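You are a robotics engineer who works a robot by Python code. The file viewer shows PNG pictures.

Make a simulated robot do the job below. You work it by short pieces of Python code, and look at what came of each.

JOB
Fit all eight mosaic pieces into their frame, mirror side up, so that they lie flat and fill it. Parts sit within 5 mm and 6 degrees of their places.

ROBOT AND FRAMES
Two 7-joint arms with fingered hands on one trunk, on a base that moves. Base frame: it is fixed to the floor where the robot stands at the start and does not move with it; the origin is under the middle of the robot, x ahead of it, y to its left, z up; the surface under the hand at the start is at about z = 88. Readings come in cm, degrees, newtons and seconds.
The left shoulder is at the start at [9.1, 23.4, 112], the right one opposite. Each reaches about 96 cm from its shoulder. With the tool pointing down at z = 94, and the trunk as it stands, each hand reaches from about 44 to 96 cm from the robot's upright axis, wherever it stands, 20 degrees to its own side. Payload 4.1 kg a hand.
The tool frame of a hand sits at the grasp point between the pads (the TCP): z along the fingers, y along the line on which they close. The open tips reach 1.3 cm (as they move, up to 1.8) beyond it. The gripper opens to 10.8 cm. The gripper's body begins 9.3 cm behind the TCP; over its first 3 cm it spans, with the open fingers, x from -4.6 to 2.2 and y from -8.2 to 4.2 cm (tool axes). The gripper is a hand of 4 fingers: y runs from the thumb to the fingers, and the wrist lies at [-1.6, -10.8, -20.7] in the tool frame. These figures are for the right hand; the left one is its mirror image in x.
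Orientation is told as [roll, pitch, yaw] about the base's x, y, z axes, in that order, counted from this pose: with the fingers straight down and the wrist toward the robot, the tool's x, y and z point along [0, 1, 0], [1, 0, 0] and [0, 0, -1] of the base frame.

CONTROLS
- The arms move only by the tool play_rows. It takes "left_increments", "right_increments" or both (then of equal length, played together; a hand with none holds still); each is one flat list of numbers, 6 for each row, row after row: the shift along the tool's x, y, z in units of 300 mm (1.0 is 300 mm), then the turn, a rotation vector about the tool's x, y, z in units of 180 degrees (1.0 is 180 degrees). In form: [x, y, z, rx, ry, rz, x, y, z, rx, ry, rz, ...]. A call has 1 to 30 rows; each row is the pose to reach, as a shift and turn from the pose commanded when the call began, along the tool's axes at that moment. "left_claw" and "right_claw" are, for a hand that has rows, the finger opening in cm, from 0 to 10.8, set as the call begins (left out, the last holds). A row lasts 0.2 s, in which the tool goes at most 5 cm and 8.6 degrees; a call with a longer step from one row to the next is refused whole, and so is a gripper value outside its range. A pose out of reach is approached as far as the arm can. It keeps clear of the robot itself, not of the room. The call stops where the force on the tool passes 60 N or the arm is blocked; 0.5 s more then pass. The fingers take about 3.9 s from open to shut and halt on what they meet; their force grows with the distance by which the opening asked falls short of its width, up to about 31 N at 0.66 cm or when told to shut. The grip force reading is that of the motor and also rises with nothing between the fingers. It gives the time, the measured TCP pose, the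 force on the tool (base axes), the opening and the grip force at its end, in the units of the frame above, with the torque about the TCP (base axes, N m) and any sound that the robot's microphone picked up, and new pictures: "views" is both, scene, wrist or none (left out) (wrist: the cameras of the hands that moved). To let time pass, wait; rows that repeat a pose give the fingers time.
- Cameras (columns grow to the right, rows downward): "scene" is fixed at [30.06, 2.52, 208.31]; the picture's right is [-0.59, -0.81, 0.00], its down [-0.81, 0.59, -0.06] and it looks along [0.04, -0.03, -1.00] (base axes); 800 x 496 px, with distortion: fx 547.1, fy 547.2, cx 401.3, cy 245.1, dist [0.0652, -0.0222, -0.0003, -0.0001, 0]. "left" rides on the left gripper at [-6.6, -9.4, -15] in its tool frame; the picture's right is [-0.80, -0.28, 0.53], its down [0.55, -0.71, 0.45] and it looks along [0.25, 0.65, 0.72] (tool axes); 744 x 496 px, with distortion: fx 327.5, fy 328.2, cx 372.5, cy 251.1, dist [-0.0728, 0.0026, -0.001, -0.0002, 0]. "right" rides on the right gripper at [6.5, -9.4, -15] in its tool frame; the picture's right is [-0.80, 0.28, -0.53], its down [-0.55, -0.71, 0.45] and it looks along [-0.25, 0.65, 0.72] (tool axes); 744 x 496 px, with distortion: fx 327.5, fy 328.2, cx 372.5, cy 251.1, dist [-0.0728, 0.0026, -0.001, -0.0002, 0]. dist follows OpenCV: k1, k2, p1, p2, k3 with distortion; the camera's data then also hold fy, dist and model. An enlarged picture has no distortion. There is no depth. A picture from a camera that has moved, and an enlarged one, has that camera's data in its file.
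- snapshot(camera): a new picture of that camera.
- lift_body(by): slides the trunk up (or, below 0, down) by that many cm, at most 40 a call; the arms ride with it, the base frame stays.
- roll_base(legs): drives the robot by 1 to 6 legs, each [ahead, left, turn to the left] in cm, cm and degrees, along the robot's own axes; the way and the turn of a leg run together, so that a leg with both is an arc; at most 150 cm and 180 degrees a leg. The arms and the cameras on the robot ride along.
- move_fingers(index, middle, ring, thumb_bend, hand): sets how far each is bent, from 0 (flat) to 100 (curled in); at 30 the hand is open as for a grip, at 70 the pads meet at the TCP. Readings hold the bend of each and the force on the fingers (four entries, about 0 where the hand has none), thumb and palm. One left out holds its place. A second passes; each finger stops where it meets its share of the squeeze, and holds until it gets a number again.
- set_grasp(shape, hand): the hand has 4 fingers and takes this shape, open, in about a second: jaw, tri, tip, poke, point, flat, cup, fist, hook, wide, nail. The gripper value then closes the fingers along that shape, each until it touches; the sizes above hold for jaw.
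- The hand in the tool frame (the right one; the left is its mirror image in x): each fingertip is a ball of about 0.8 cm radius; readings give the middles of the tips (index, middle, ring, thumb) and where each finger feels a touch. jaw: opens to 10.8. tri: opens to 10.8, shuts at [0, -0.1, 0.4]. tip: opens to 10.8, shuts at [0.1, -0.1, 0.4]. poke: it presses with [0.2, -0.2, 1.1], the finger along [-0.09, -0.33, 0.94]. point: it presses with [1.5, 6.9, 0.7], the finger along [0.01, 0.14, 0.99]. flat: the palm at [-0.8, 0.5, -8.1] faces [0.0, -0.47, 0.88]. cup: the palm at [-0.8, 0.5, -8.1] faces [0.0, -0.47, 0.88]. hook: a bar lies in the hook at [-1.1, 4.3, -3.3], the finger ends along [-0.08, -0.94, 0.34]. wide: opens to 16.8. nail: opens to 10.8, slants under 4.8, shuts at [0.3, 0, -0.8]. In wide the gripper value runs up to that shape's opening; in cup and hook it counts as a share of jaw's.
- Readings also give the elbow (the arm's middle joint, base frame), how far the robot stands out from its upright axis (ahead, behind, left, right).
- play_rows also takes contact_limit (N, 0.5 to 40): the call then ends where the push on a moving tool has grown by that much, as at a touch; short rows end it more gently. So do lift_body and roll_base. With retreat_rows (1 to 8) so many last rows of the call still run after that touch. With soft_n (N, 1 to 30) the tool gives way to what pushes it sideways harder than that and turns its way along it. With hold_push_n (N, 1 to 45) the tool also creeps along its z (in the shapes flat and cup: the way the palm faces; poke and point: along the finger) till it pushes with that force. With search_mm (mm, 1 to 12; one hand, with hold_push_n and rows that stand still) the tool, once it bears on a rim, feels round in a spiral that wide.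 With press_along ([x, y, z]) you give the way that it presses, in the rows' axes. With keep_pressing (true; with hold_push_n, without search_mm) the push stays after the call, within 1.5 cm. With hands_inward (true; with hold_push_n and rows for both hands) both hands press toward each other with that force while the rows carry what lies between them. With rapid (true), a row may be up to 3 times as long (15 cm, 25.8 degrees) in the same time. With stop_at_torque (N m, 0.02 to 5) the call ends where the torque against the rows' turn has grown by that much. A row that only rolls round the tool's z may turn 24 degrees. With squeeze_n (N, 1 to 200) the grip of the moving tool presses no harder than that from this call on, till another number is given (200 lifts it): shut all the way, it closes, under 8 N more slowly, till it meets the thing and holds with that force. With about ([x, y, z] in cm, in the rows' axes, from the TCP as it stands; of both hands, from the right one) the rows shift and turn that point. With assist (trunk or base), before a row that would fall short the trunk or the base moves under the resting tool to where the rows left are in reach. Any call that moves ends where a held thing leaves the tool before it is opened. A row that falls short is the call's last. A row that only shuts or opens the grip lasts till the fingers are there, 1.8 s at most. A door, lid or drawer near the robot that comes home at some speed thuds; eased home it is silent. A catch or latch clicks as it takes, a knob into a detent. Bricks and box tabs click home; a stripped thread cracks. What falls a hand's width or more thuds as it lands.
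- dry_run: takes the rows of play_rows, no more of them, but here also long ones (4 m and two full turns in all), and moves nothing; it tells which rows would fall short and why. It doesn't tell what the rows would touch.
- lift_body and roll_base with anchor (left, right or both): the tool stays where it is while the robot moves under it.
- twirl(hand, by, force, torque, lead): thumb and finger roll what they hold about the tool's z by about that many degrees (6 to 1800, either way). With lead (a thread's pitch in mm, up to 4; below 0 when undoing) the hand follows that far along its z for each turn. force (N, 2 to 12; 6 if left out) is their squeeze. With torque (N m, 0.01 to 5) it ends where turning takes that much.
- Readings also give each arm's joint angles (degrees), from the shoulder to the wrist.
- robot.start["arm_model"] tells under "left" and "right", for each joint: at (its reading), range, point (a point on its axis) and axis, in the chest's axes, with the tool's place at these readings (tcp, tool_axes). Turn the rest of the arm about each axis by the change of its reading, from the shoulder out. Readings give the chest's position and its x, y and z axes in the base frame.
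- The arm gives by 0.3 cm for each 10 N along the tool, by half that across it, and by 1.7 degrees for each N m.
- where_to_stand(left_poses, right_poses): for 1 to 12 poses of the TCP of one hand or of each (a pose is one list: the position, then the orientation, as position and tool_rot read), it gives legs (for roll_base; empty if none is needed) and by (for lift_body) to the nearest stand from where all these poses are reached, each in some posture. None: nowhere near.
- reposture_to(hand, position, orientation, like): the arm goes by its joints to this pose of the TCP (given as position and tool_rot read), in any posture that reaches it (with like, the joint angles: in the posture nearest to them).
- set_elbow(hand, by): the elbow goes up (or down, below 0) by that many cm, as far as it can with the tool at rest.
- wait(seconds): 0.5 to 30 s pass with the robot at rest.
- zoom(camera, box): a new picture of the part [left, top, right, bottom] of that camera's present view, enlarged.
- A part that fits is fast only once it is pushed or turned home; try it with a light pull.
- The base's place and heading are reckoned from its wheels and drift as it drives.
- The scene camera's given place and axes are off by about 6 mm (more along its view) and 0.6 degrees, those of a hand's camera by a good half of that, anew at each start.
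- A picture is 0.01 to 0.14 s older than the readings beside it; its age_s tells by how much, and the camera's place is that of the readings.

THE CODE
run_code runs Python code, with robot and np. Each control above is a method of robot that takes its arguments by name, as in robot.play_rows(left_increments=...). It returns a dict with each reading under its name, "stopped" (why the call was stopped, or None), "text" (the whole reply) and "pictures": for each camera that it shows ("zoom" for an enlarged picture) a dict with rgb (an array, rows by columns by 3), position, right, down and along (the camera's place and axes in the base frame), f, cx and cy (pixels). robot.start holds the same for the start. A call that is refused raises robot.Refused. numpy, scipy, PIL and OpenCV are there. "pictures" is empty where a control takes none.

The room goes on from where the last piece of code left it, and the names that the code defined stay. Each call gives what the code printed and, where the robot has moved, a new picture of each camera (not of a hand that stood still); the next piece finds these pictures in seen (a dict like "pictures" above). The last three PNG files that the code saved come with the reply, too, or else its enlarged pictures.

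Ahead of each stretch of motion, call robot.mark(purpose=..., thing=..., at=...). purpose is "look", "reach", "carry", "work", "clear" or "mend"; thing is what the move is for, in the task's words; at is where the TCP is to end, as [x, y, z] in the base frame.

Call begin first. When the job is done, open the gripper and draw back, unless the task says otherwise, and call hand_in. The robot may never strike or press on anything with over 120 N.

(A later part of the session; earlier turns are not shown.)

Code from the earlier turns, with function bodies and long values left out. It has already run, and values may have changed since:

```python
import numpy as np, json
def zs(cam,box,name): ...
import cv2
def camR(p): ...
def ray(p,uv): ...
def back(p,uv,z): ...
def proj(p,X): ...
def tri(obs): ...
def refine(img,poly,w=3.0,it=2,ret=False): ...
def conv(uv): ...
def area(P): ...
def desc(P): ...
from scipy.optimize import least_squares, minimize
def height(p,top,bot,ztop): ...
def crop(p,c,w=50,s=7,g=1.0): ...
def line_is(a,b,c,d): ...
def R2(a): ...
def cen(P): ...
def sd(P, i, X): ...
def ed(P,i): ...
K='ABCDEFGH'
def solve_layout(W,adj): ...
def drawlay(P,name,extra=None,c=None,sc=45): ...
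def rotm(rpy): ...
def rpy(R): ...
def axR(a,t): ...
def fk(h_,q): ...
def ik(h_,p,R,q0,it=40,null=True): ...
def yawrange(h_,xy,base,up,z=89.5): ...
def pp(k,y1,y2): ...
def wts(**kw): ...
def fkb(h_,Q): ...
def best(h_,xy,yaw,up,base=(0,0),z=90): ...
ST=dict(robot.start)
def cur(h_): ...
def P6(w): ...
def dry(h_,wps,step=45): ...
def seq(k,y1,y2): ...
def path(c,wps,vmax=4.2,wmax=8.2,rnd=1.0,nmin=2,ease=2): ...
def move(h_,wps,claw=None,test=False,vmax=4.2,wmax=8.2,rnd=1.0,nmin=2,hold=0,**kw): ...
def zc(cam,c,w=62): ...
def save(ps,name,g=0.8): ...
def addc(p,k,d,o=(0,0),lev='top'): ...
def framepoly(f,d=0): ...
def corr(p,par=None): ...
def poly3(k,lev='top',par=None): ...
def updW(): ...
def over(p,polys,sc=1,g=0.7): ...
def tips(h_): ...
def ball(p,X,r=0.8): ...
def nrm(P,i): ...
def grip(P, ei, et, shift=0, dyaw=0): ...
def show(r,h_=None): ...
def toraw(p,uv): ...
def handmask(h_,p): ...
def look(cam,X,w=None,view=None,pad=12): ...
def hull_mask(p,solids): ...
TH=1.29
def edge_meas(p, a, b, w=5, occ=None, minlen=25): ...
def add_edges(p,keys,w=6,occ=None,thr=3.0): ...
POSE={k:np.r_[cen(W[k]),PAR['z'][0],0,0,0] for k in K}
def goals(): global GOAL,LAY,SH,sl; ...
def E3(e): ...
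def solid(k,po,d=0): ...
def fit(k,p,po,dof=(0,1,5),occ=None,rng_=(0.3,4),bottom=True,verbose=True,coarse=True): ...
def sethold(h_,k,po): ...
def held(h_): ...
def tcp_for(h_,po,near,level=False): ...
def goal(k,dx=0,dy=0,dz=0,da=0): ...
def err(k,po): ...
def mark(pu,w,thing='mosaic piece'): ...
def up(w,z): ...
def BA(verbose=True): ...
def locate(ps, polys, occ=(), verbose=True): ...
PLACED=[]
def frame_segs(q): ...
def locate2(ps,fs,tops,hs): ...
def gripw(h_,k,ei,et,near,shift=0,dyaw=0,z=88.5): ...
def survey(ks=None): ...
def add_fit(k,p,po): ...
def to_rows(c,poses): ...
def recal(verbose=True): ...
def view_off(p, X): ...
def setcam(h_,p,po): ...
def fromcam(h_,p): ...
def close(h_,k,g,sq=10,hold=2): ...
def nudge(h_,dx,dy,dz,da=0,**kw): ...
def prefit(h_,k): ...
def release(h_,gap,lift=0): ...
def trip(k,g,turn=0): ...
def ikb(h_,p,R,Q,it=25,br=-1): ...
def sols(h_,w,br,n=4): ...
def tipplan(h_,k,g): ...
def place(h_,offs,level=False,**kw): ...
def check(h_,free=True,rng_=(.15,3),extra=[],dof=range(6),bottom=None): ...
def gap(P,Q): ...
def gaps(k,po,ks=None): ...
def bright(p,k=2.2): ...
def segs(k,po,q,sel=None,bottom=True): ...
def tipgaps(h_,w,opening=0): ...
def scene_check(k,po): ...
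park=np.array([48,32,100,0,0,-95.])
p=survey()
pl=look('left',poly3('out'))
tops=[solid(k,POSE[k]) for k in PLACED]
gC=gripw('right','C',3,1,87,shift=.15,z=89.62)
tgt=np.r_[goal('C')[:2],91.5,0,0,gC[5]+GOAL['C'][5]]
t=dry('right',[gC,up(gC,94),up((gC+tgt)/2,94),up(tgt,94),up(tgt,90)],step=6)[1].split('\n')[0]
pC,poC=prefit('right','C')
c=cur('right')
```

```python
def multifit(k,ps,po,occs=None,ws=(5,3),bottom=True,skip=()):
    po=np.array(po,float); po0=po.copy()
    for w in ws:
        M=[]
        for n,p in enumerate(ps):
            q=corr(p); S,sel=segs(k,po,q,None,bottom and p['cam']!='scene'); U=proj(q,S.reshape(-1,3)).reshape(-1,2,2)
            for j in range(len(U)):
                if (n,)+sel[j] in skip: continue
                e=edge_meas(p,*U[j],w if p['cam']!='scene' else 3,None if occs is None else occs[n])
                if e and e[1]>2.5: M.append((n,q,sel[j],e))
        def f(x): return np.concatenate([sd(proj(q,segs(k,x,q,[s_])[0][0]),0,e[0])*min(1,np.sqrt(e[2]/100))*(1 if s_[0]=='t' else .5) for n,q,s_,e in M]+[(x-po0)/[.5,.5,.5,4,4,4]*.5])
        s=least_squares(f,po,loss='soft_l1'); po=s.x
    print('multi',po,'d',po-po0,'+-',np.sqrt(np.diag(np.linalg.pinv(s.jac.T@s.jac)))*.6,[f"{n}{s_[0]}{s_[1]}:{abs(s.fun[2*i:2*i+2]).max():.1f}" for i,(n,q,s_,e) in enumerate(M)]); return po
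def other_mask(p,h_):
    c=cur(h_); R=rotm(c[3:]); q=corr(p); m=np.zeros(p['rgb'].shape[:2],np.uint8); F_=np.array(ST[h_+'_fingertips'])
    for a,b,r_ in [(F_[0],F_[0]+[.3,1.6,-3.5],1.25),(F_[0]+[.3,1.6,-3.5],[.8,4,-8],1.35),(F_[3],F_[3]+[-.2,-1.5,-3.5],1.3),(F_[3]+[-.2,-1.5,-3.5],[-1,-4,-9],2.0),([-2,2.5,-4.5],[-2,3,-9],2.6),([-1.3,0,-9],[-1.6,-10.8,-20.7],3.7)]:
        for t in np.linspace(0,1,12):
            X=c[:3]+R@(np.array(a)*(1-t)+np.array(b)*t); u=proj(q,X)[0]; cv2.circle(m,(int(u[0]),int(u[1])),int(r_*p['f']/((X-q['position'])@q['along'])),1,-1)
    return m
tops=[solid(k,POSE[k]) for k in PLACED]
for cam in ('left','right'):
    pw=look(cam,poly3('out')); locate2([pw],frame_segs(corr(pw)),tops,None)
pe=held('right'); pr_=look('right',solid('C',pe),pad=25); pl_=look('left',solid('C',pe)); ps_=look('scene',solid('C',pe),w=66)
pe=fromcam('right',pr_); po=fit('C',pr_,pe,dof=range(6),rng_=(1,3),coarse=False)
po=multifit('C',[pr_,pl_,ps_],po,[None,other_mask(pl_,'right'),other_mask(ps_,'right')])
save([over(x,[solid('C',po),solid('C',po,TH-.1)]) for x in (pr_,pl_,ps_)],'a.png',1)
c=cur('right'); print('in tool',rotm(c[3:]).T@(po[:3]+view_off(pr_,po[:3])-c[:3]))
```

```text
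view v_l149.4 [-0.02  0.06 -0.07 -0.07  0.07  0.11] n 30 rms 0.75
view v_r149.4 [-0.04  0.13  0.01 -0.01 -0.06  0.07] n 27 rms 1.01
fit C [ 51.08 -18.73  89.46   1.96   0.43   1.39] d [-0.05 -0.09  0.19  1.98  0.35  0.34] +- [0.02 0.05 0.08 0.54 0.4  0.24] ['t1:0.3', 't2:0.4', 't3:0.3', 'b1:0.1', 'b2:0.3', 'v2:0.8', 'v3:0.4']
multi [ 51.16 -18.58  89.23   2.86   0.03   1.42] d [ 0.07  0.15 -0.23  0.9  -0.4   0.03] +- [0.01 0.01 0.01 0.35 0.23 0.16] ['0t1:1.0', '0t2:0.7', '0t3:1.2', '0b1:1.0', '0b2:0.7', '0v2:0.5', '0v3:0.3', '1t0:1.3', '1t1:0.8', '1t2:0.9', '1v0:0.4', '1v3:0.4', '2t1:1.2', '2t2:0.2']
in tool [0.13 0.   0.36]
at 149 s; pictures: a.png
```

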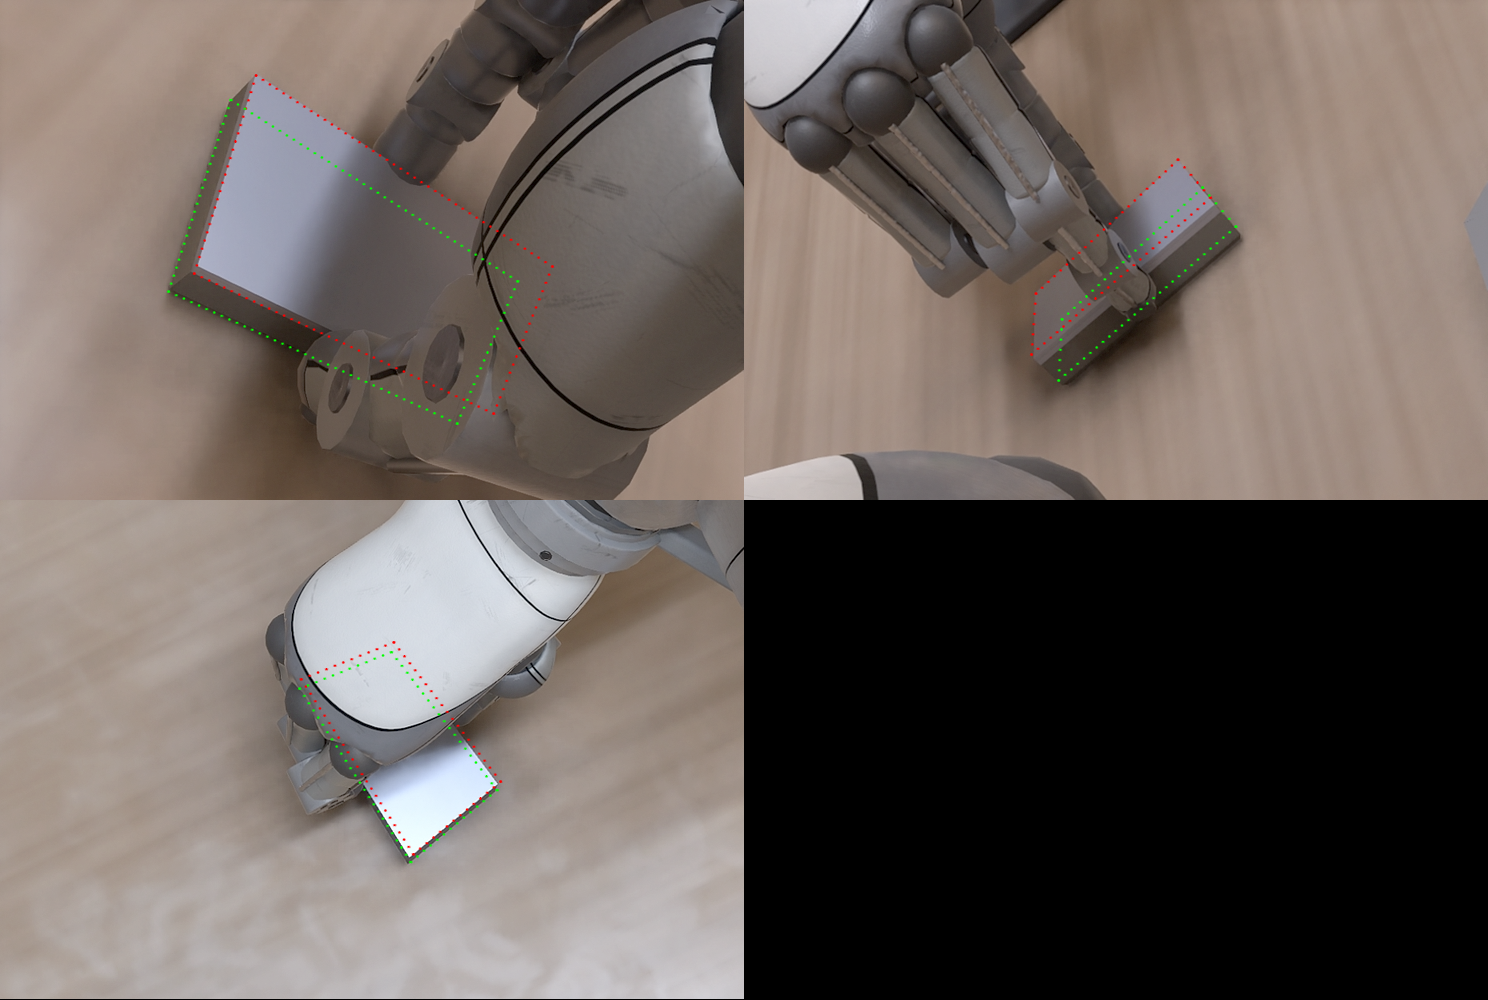

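```python
po=fit('C',pr_,pe,dof=range(6),rng_=(1,3),coarse=False); setcam('right',pr_,po); sethold('right','C',np.r_[po[:3]+view_off(pr_,po[:3]),po[3:]])
fg=tcp_for('right',goal('C',.08,.06,1.0,-.2),90,True); tg=up(fg,fg[2]+.85); c=cur('right'); mark('carry',fg); print(tg)
r=move('right',[up(c,94),up(tg,94),tg],vmax=2.8)
def check3():
    po=check('right',free=False,bottom=True)
    pr_=look('right',solid('C',po),pad=25); pl_=look('left',solid('C',po)); ps_=look('scene',solid('C',po),w=45); pl_['view']='l149.4'
    for k_ in ('position','right','down','along'): pl_[k_]=PL0[k_]
    print(gaps('C',po)); save([over(pl_,[solid('C',po),solid('C',po,TH-.1),solid('H',POSE['H']),poly3('out')]),over(ps_,[solid('C',po)]),pl_,ps_],'b.png',1); return po,(pr_,pl_,ps_)
PL0=pl_
po,V=check3()
```

```text
fit C [ 51.08 -18.73  89.46   1.96   0.43   1.39] d [-0.05 -0.09  0.19  1.98  0.35  0.34] +- [0.02 0.05 0.08 0.54 0.4  0.24] ['t1:0.3', 't2:0.4', 't3:0.3', 'b1:0.1', 'b2:0.3', 'v2:0.8', 'v3:0.4']
in hand [ 0.19 -0.14  0.12] tilt [-0.93 -0.01]
[39.23  4.15 91.76 -0.93  0.01 88.45]
t 153.4 stopped None
  right {'position': [39.41, 4.1, 91.79], 'tool_rot': [-0.6, -0.2, 88.3], 'force': [-0.4, -0.6, -0.3], 'torque': [0.0, 0.01, 0.04], 'finger_gap': 3.55, 'grasp_force': 9.6, 'finger forces': [8.4, 0.0, 0.0, 0.1, 8.4, 0.0], 'fingertips': [[0.02, 2.34, 0.37], [-0.26, -2.58, 0.23]], 'touch': [[-0.01, 1.82, 0.4], None, None, [-0.04, -1.95, 0.29]], 'joint angles': [55.0, 37.5, -96.9, 121.5, 33.2, -39.6, 23.2], 'elbow': [38.98, -40.06, 121.66]}
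view v_r153.4 [ 0.04  0.    0.16 -0.01 -0.03 -0.15] n 46 rms 1.09
as held before [ 0.33  0.09  1.9  -0.25]
fit C [39.31  4.03 91.67  0.37 -0.03  3.68] d [ 0.02  0.03 -0.02  0.27 -0.24 -0.59] +- [0.01 0.02 0.03 0.37 0.46 0.21] ['t1:0.5', 't2:0.3', 't3:0.3', 'b1:1.4', 'b2:0.2', 'v2:0.7', 'v3:0.4']
ERR [ 0.34  0.12  1.88 -0.84] tilt [ 0.37 -0.03]
in hand [ 0.1  -0.08  0.12] tilt [-0.61 -0.17]
{'H': 0.1, 'B': 0.1, 'F': 0.16, 'A': 0.49, 'w0': -0.29}
at 153 s; pictures: scene, right, a.png, b.png
```

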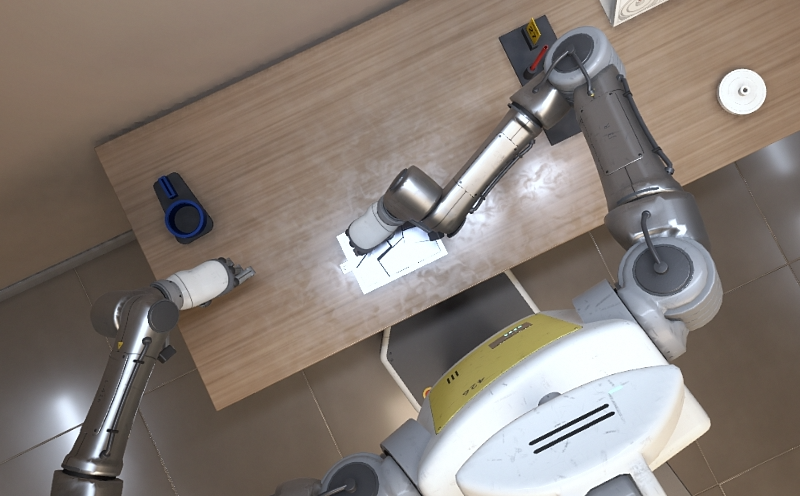

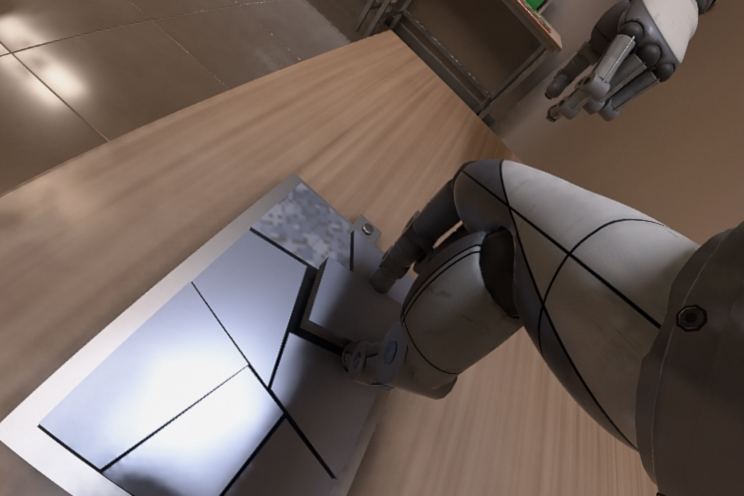

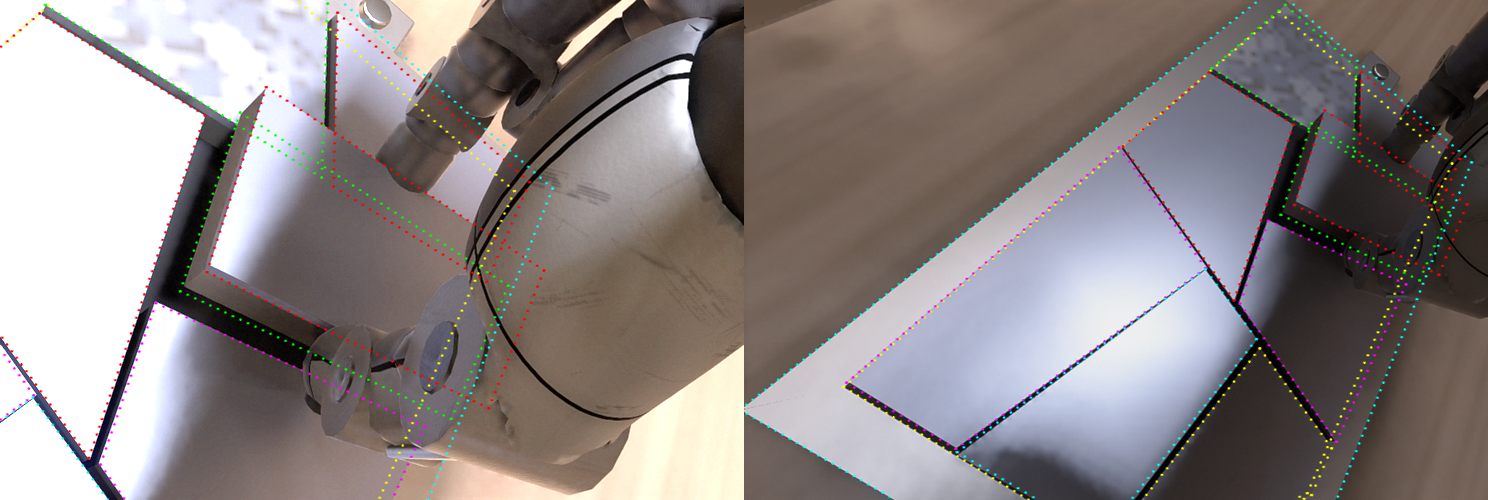

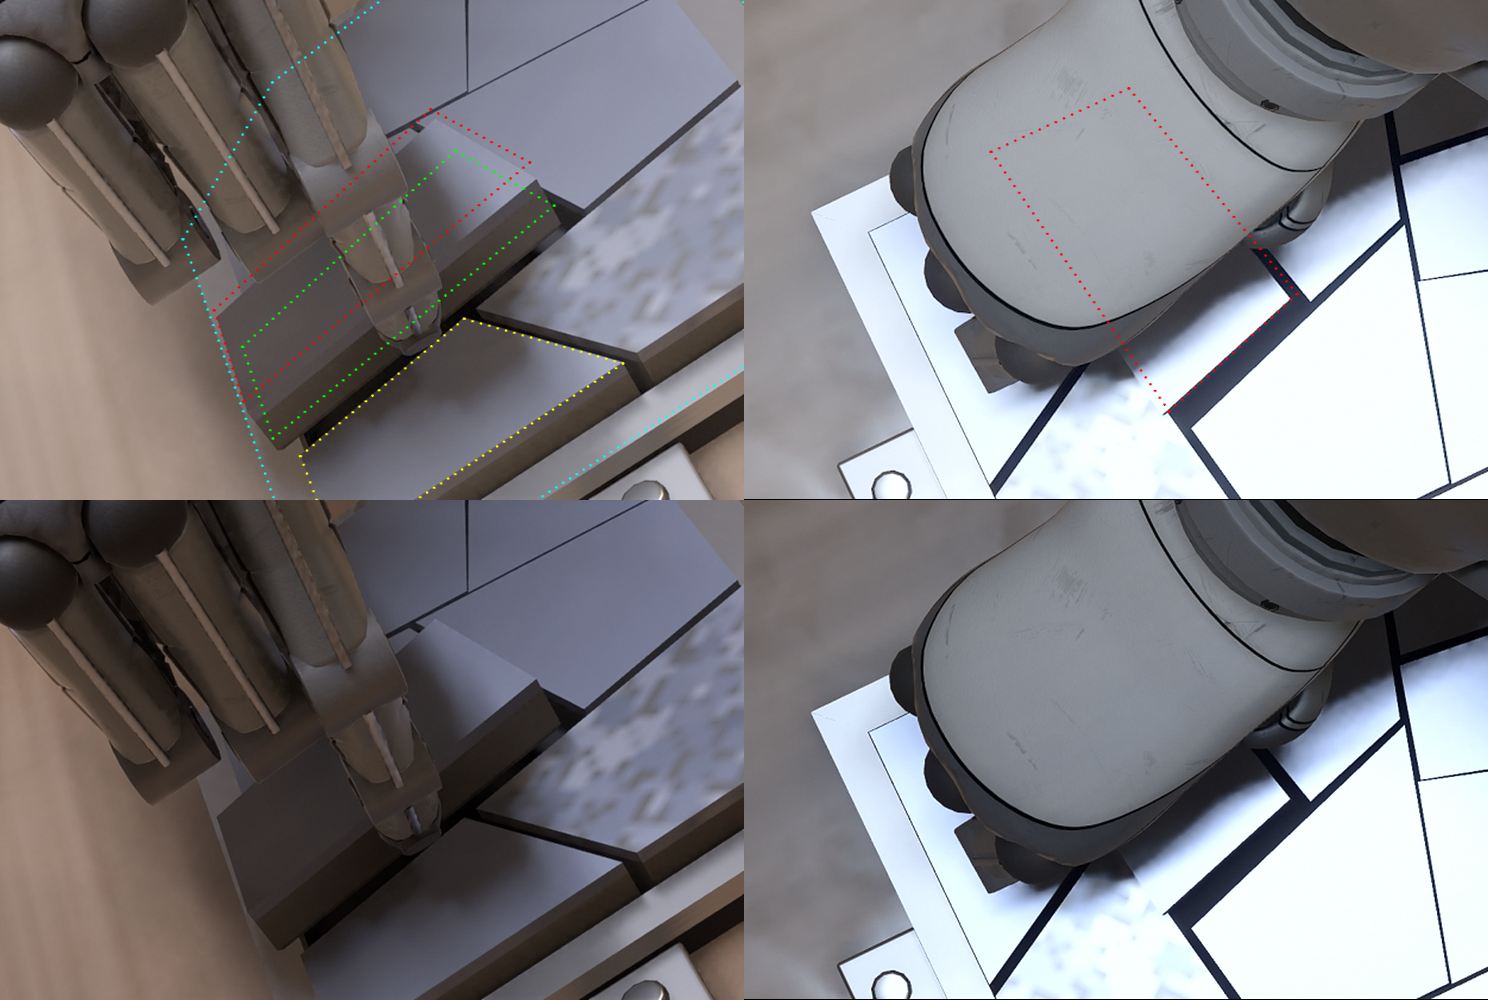

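```python
d=po[:3]-corr(V[0])['position']; d/=np.linalg.norm(d); p0=po+np.r_[d*.3,-1.5,0,0]
occs=[None,other_mask(V[1],'right'),other_mask(V[2],'right')]
pm=multifit('C',V,p0,occs,ws=(6,4,3),skip=[(2,'t',0)]); print(err('C',pm),gaps('C',pm))
save([over(x,[solid('C',pm),solid('C',pm,TH-.1)][:1 if x['cam']=='scene' else 2]) for x in V],'a.png',1)
```

```text
multi [39.35  4.2  91.5  -1.74 -0.64  3.2 ] d [-0.06  0.03  0.07 -0.61 -0.61 -0.48] +- [0.01 0.01 0.01 0.21 0.15 0.13] ['0t1:0.4', '0t2:0.0', '0t3:0.2', '0b1:0.8', '0b2:0.7', '0v2:0.1', '0v3:0.1', '1t0:0.6', '1t1:0.2', '1t2:0.7', '1t3:0.7', '1b3:1.3', '1v0:0.1', '1v3:0.2', '2t1:0.4', '2t2:1.0', '2t3:0.5']
[ 0.36  0.3   1.71 -1.32] {'H': -0.08, 'B': -0.1, 'F': 0.31, 'A': 0.55, 'w0': -0.33}
at 153 s; pictures: a.png
```

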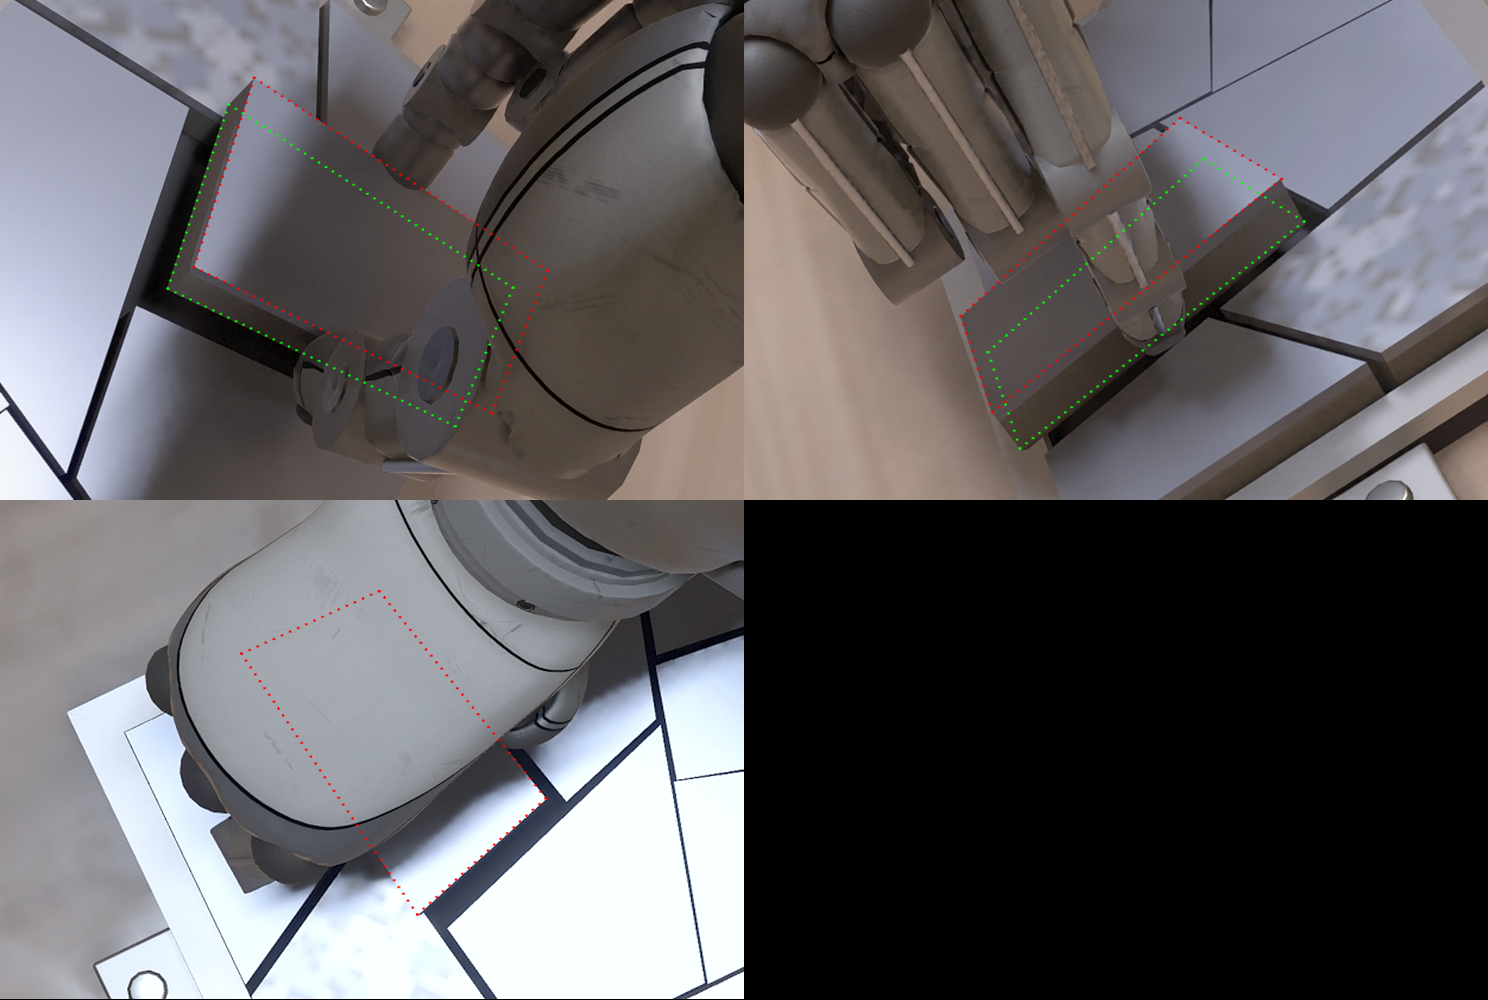

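```python
sethold('right','C',pm); setcam('right',V[0],pm)
r=place('right',[(.07,.06,1.55,-.3),(.03,.05,.9,-.3)],level=True,vmax=.22,wmax=1.5)
def check3():
    pe=held('right'); pr_=look('right',solid('C',pe),pad=30); pw=look('right',poly3('out'),w=220)
    locate2([pr_,pw],frame_segs(corr(pr_)),[solid(j,POSE[j]) for j in PLACED],solid('C',pe)); pe=fromcam('right',pr_); print('as held',err('C',pe))
    pl_=look('left',solid('C',pe)); ps_=look('scene',solid('C',pe),w=45); pl_['view']='l149.4'
    for k_ in ('position','right','down','along'): pl_[k_]=PL0[k_]
    V=(pr_,pl_,ps_); pm=multifit('C',V,pe,[None,other_mask(pl_,'right'),other_mask(ps_,'right')],ws=(4,3),bottom=False,skip=[(2,'t',0)]); print('ERR',err('C',pm),gaps('C',pm))
    save([over(x,[solid('C',pm)]) for x in V]+[pl_],'a.png',1); sethold('right','C',pm); setcam('right',pr_,pm); return pm
pm=check3()
```

```text
in hand [0.06 0.1  0.29] tilt [0.18 1.88]
t 155.4 stopped stopped in row 7 (right hand): the force on the tool changed by as much as was asked; the commanded pose now lies on the row's line, as far along as the tool got
  right {'position': [38.96, 3.95, 91.36], 'tool_rot': [0.2, -1.8, 89.2], 'force': [-0.3, 0.5, -0.3], 'torque': [0.01, -0.02, -0.01], 'finger_gap': 3.58, 'grasp_force': 9.5, 'finger forces': [8.7, 0.0, 0.0, 0.0, 8.9, 0.1], 'fingertips': [[0.02, 2.34, 0.37], [-0.26, -2.58, 0.23]], 'touch': [[0.08, 1.91, 0.41], None, None, [-0.05, -2.07, 0.38]], 'joint angles': [54.3, 38.1, -97.3, 121.0, 33.7, -36.8, 21.5], 'elbow': [38.63, -40.43, 121.71]}
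view v_r155.4 [ 0.08  0.02  0.19 -0.07  0.02 -0.08] n 47 rms 1.16
as held [-0.01  0.07  1.19 -0.29]
multi [38.95  4.06 90.97 -0.17  0.05  4.23] d [-0.    0.02 -0.01 -0.11  0.12  0.01] +- [0.01 0.01 0.01 0.21 0.16 0.13] ['0t1:0.1', '0t2:0.1', '0t3:0.1', '1t0:0.5', '1t1:0.2', '1t2:0.3', '1t3:0.3', '2t1:0.2', '2t2:1.0', '2t3:0.3']
ERR [-0.02  0.09  1.18 -0.28] {'H': 0.08, 'B': 0.11, 'F': 0.19, 'A': 0.16, 'w0': 0.1}
in hand [0.01 0.1  0.39] tilt [0.17 1.97]
at 155 s; pictures: scene, right, a.png
```

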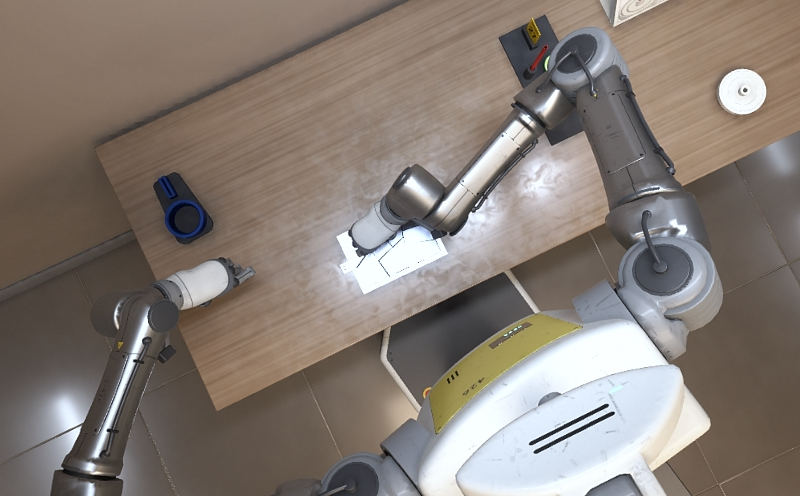

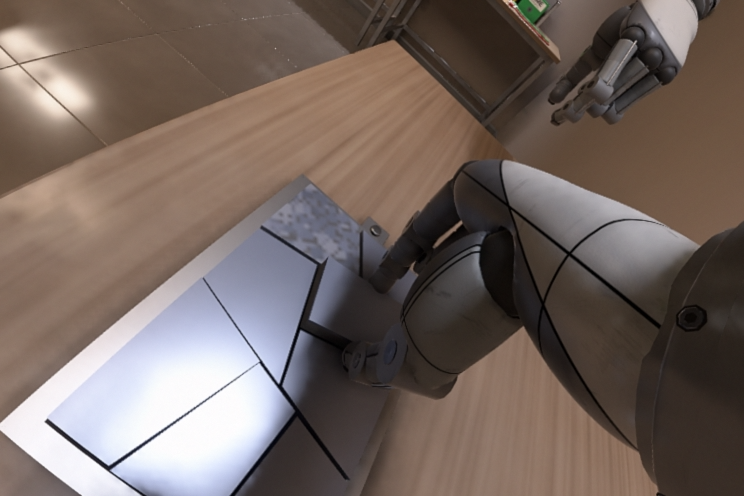

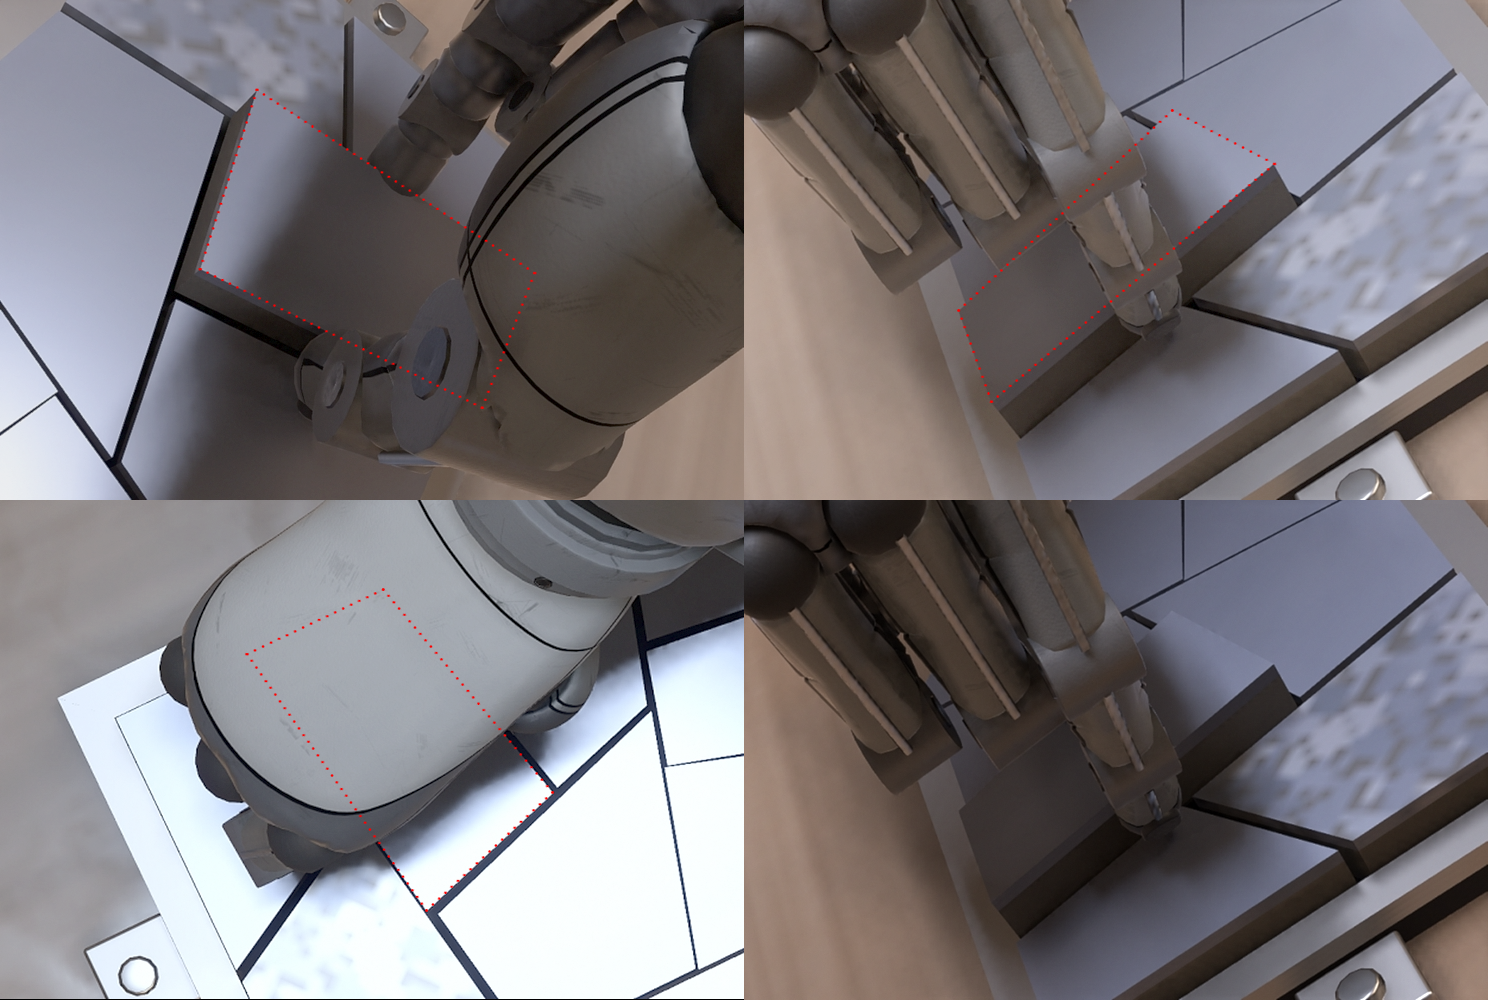

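```python
r=nudge('right',-.01,-.03,-.18)
pm=check3(); g_=gaps('C',pm)
assert min(g_.values())>-0.03 and err('C',pm)[2]<1.15, g_
release('right',4.8)
save([look('left',poly3('out')),look('right',solid('C',GOAL['C']),pad=40)],'b.png',.85)
```

```text
t 156.5 stopped None
  right {'position': [38.94, 3.96, 91.34], 'tool_rot': [0.1, -1.6, 89.3], 'force': [-1.1, -0.4, 4.3], 'torque': [-0.15, 0.06, -0.01], 'finger_gap': 3.53, 'grasp_force': 10.3, 'finger forces': [8.5, 0.0, 0.0, 0.0, 13.3, 0.0], 'fingertips': [[0.02, 2.34, 0.37], [-0.26, -2.58, 0.23]], 'touch': [[0.11, 1.88, 0.41], None, None, [0.04, -2.26, 0.69]], 'joint angles': [54.4, 38.0, -97.3, 120.9, 33.8, -36.9, 21.5], 'elbow': [38.31, -40.25, 121.68]}
view v_r156.5 [ 0.03 -0.01  0.18 -0.12  0.1  -0.09] n 46 rms 1.15
as held [-0.05  0.08  1.16 -0.35]
multi [38.93  4.06 90.94 -0.24 -0.02  4.13] d [ 0.02 -0.   -0.02  0.04  0.01 -0.03] +- [0.01 0.01 0.01 0.25 0.16 0.14] ['0t1:0.3', '0t2:0.9', '0t3:0.5', '1t0:1.3', '1t1:0.5', '1t2:1.1', '1t3:0.7', '2t1:0.3', '2t2:1.4', '2t3:0.4']
ERR [-0.03  0.08  1.15 -0.38] {'H': 0.09, 'B': 0.11, 'F': 0.2, 'A': 0.14, 'w0': 0.1}
in hand [0.01 0.08 0.41] tilt [0.14 1.84]
t 158.4 stopped None
  right {'position': [38.99, 3.97, 91.37], 'tool_rot': [0.2, -1.8, 89.3], 'force': [-0.4, 0.3, 0.1], 'mean force': [0.19, 0.28, 0.03], 'torque': [0.0, 0.0, 0.01], 'finger_gap': 4.77, 'grasp_force': 0.1, 'finger forces': [0.1, 0.0, 0.1, 0.0, 0.3, 0.0], 'fingertips': [[0.01, 3.03, 0.37], [-0.34, -3.24, 0.31]], 'joint angles': [54.3, 38.1, -97.2, 120.9, 33.8, -36.7, 21.4], 'elbow': [38.8, -40.26, 121.38]}
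at 158 s; pictures: scene, right, a.png, b.png
```

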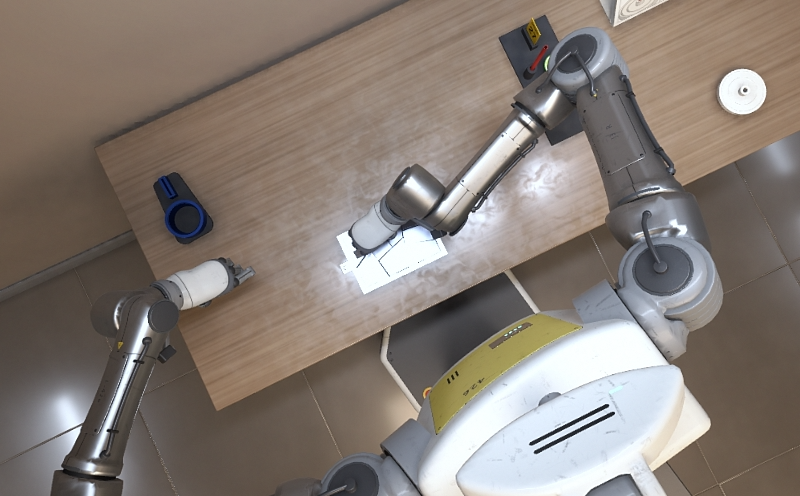

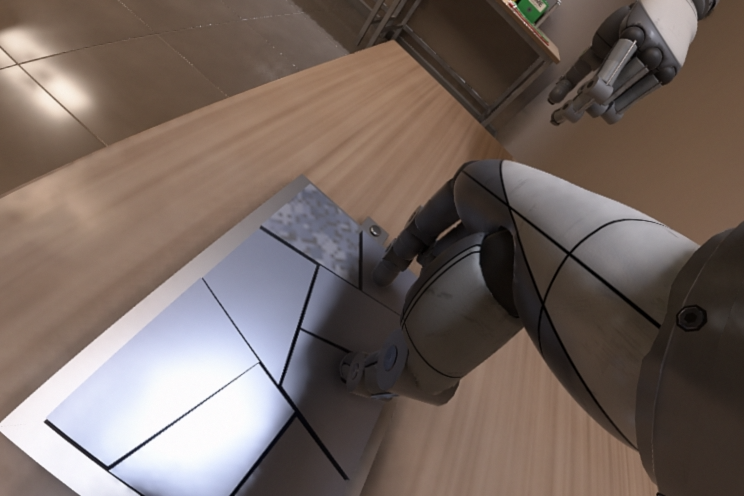

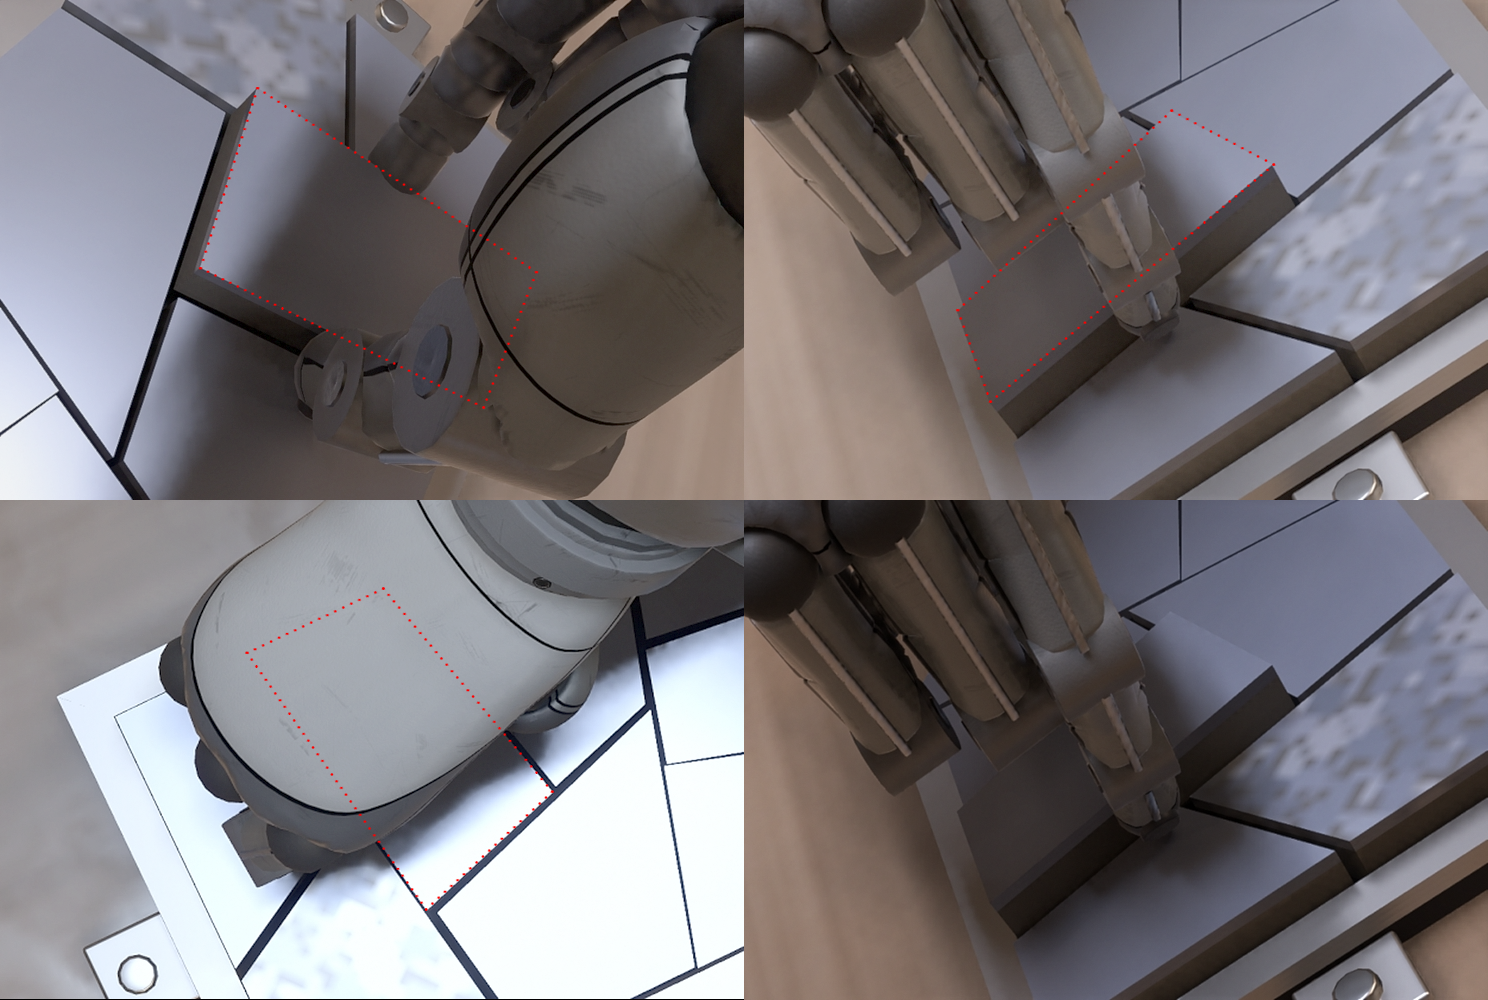

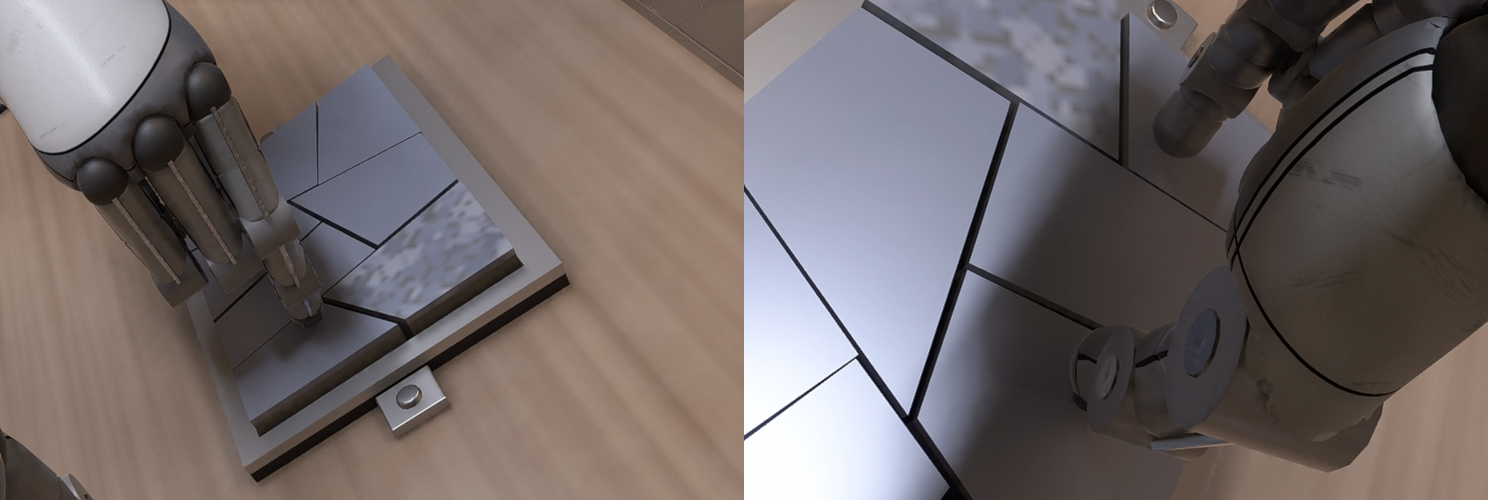

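```python
c=cur('right'); park=np.array([48,-20,102,0,0,75.]); mark('clear',park)
r=move('right',[up(c,94)],vmax=2.5)
r=move('right',[park],claw=10.8,vmax=3)
p=survey(); tops=[solid(k,POSE[k]) for k in PLACED]
pl=look('left',poly3('out')); pr_=look('right',poly3('out'))
for x in (pl,pr_): locate2([x],frame_segs(corr(x)),tops,None)
for k in K:
    pm=multifit(k,[pl,pr_,p],POSE[k],None,ws=(2.5,2),bottom=False); print('   ',k,'ERR',err(k,pm),'tilt',pm[3:5])
save([p,over(p,tops),pl,pr_],'a.png',.9)
```

```text
t 159.4 stopped None
  right {'position': [39.0, 3.84, 93.88], 'tool_rot': [0.1, -1.8, 89.2], 'force': [-0.1, 0.0, -0.2], 'torque': [-0.03, 0.0, -0.03], 'finger_gap': 4.87, 'grasp_force': 0.1, 'finger forces': [0.0, 0.0, 0.0, 0.0, 0.0, 0.0], 'fingertips': [[0.01, 3.03, 0.37], [-0.34, -3.24, 0.31]], 'joint angles': [56.3, 39.2, -96.3, 124.1, 35.1, -38.5, 22.6], 'elbow': [39.13, -40.86, 123.05]}
t 162.7 stopped None
  right {'position': [47.99, -19.96, 102.03], 'tool_rot': [-0.2, -0.2, 75.0], 'force': [0.7, -0.1, 0.0], 'torque': [0.0, 0.0, -0.01], 'finger_gap': 10.28, 'grasp_force': 0.0, 'finger forces': [0.0, 0.0, 0.0, 0.1, 0.1, 0.0], 'fingertips': [[0.0, 5.95, 0.42], [-0.6, -6.09, 0.18]], 'joint angles': [72.1, 75.1, -105.2, 130.6, 63.5, -20.1, 3.4], 'elbow': [30.85, -55.13, 141.65]}
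fit G [31.44 -2.74 89.79  0.    0.    3.79] d [ 0.04 -0.04  0.    0.    0.    0.24] +- [0.02 0.02 0.35] ['t0:1.4', 't1:1.5', 't2:2.1', 't3:1.9']
    G ERR [-0.04 -0.07  0.    0.4 ]
fit H [ 40.38   8.17  89.79   0.     0.   170.16] d [-0.    0.01  0.    0.    0.   -0.02] +- [0.02 0.01 0.21] ['t0:0.5', 't1:0.8', 't2:0.7', 't3:0.7']
    H ERR [0.13 0.1  0.   0.07]
fit B [ 34.31   8.51  89.79   0.     0.   144.24] d [-0.04  0.06  0.    0.    0.    0.01] +- [0.02 0.02 0.29] ['t0:1.3', 't1:0.6', 't2:1.0', 't3:1.5']
    B ERR [-0.15  0.14  0.   -0.02]
fit D [38.3  -5.12 89.79  0.    0.    5.18] d [ 0.   -0.    0.    0.    0.   -0.02] +- [0.02 0.02 0.34] ['t0:0.1', 't1:1.1', 't2:0.4', 't3:0.9', 't4:0.9']
    D ERR [-0.02 -0.14  0.    0.18]
fit E [34.7  -4.38 89.79  0.    0.    3.97] d [-0.   -0.    0.    0.    0.    0.05] +- [0.02 0.01 0.33] ['t0:1.8', 't1:0.3', 't2:2.0', 't3:0.4']
    E ERR [-0.15 -0.04  0.    0.68]
fit F [ 39.25  -0.32  89.79   0.     0.   -74.2 ] d [-0.    0.02  0.    0.    0.    0.09] +- [0.02 0.01 0.25] ['t0:0.5', 't1:1.0', 't2:0.8', 't3:2.1']
    F ERR [ 0.07  0.02  0.   -0.63]
fit A [  33.28    2.8    89.79    0.      0.   -119.11] d [ 0.   -0.    0.    0.    0.    0.04] +- [0.01 0.01 0.17] ['t0:0.2', 't1:0.3', 't2:0.0', 't3:0.2']
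    A ERR [-0.04 -0.03  0.    0.15]
fit C [38.85  4.08 89.79  0.    0.    4.63] d [-0.08  0.03  0.    0.    0.    0.5 ] +- [0.04 0.01 0.2 ] ['t0:2.4', 't1:0.4', 't2:2.3', 't3:0.6']
    C ERR [-0.11  0.1   0.    0.12]
view v_l162.7 [ 0.07 -0.11 -0.06 -0.06  0.02 -0.1 ] n 32 rms 1.06
view v_r162.7 [-0.    0.12  0.08  0.04 -0.03  0.  ] n 38 rms 1.3
multi [  33.28    2.81   89.8    -0.16    0.05 -119.12] d [-0.    0.01  0.01 -0.16  0.05 -0.01] +- [0.01 0.01 0.01 0.24 0.26 0.12] ['0t0:0.4', '0t1:0.2', '0t2:0.1', '0t3:0.4', '1t0:0.2', '1t1:0.2', '1t2:0.2', '1t3:0.0', '2t0:0.6', '2t1:0.2', '2t2:0.1', '2t3:0.3']
    A ERR [-0.04 -0.03  0.01  0.14] tilt [-0.16  0.05]
multi [ 34.36   8.48  89.81   0.08   0.   144.29] d [ 0.04 -0.03  0.02  0.08  0.    0.05] +- [0.01 0.01 0.01 0.26 0.21 0.14] ['0t0:0.4', '0t1:0.1', '0t2:0.3', '0t3:0.4', '1t0:0.1', '1t1:0.3', '1t2:0.4', '1t3:0.5', '2t0:0.4', '2t1:1.3', '2t2:0.2', '2t3:0.8']
    B ERR [-0.11  0.12  0.02  0.04] tilt [0.08 0.  ]
multi [38.8   4.07 89.81  0.05 -0.04  4.62] d [-0.06 -0.01  0.02  0.05 -0.04 -0.01] +- [0.01 0.01 0.01 0.34 0.2  0.16] ['0t1:0.0', '0t2:0.3', '0t3:0.1', '1t1:0.1', '1t2:0.4', '1t3:0.3', '2t0:3.3', '2t1:0.2', '2t2:0.8', '2t3:0.6']
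    C ERR [-0.17  0.08  0.02  0.11] tilt [ 0.05 -0.04]
multi [38.29 -5.09 89.81 -0.07  0.07  5.13] d [-0.01  0.03  0.02 -0.07  0.07 -0.05] +- [0.01 0.01 0.01 0.38 0.43 0.2 ] ['0t1:0.0', '0t2:0.1', '0t3:0.2', '0t4:0.2', '1t1:0.1', '1t2:0.3', '1t3:0.7', '1t4:0.1', '2t0:0.0', '2t1:1.8', '2t2:0.6', '2t3:0.2', '2t4:0.3']
    D ERR [-0.04 -0.11  0.02  0.13] tilt [-0.07  0.07]
multi [34.75 -4.4  89.82  0.09  0.01  4.14] d [ 0.04 -0.02  0.03  0.09  0.01  0.16] +- [0.01 0.01 0.01 0.29 0.4  0.14] ['0t0:0.5', '0t1:0.2', '0t2:0.4', '0t3:0.2', '1t0:0.3', '1t1:0.4', '1t2:0.6', '1t3:0.2', '2t0:0.4', '2t1:0.3', '2t2:0.1', '2t3:0.2']
    E ERR [-0.1  -0.05  0.03  0.84] tilt [0.09 0.01]
multi [ 39.22  -0.31  89.8    0.03   0.14 -74.23] d [-0.03  0.01  0.01  0.03  0.14 -0.03] +- [0.01 0.01 0.01 0.27 0.29 0.15] ['0t0:0.2', '0t1:0.2', '0t2:0.1', '0t3:0.5', '1t0:0.4', '1t1:0.4', '1t2:0.1', '1t3:0.3', '2t0:0.3', '2t1:0.1', '2t2:0.5', '2t3:0.4']
    F ERR [ 0.04  0.02  0.01 -0.66] tilt [0.03 0.14]
multi [31.42 -2.7  89.82  0.18  0.57  3.57] d [-0.02  0.04  0.03  0.18  0.57 -0.22] +- [0.01 0.01 0.01 0.23 0.35 0.14] ['0t0:1.9', '0t1:0.4', '0t2:0.1', '0t3:0.3', '1t0:2.2', '1t1:0.4', '1t2:0.4', '1t3:0.2', '2t0:0.8', '2t1:2.0', '2t2:0.9', '2t3:0.9']
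    G ERR [-0.07 -0.03  0.03  0.18] tilt [0.18 0.57]
multi [ 40.38   8.15  89.78  -0.68  -0.15 170.11] d [-0.01 -0.02 -0.01 -0.68 -0.15 -0.05] +- [0.01 0.01 0.01 0.38 0.27 0.18] ['0t0:1.0', '0t1:0.2', '0t2:0.2', '0t3:0.9', '1t0:0.8', '1t1:0.4', '1t2:0.2', '1t3:0.1', '2t0:0.5', '2t1:0.8', '2t2:1.0', '2t3:0.3']
    H ERR [ 0.12  0.08 -0.01  0.02] tilt [-0.68 -0.15]
at 163 s; pictures: scene, right, a.png
```

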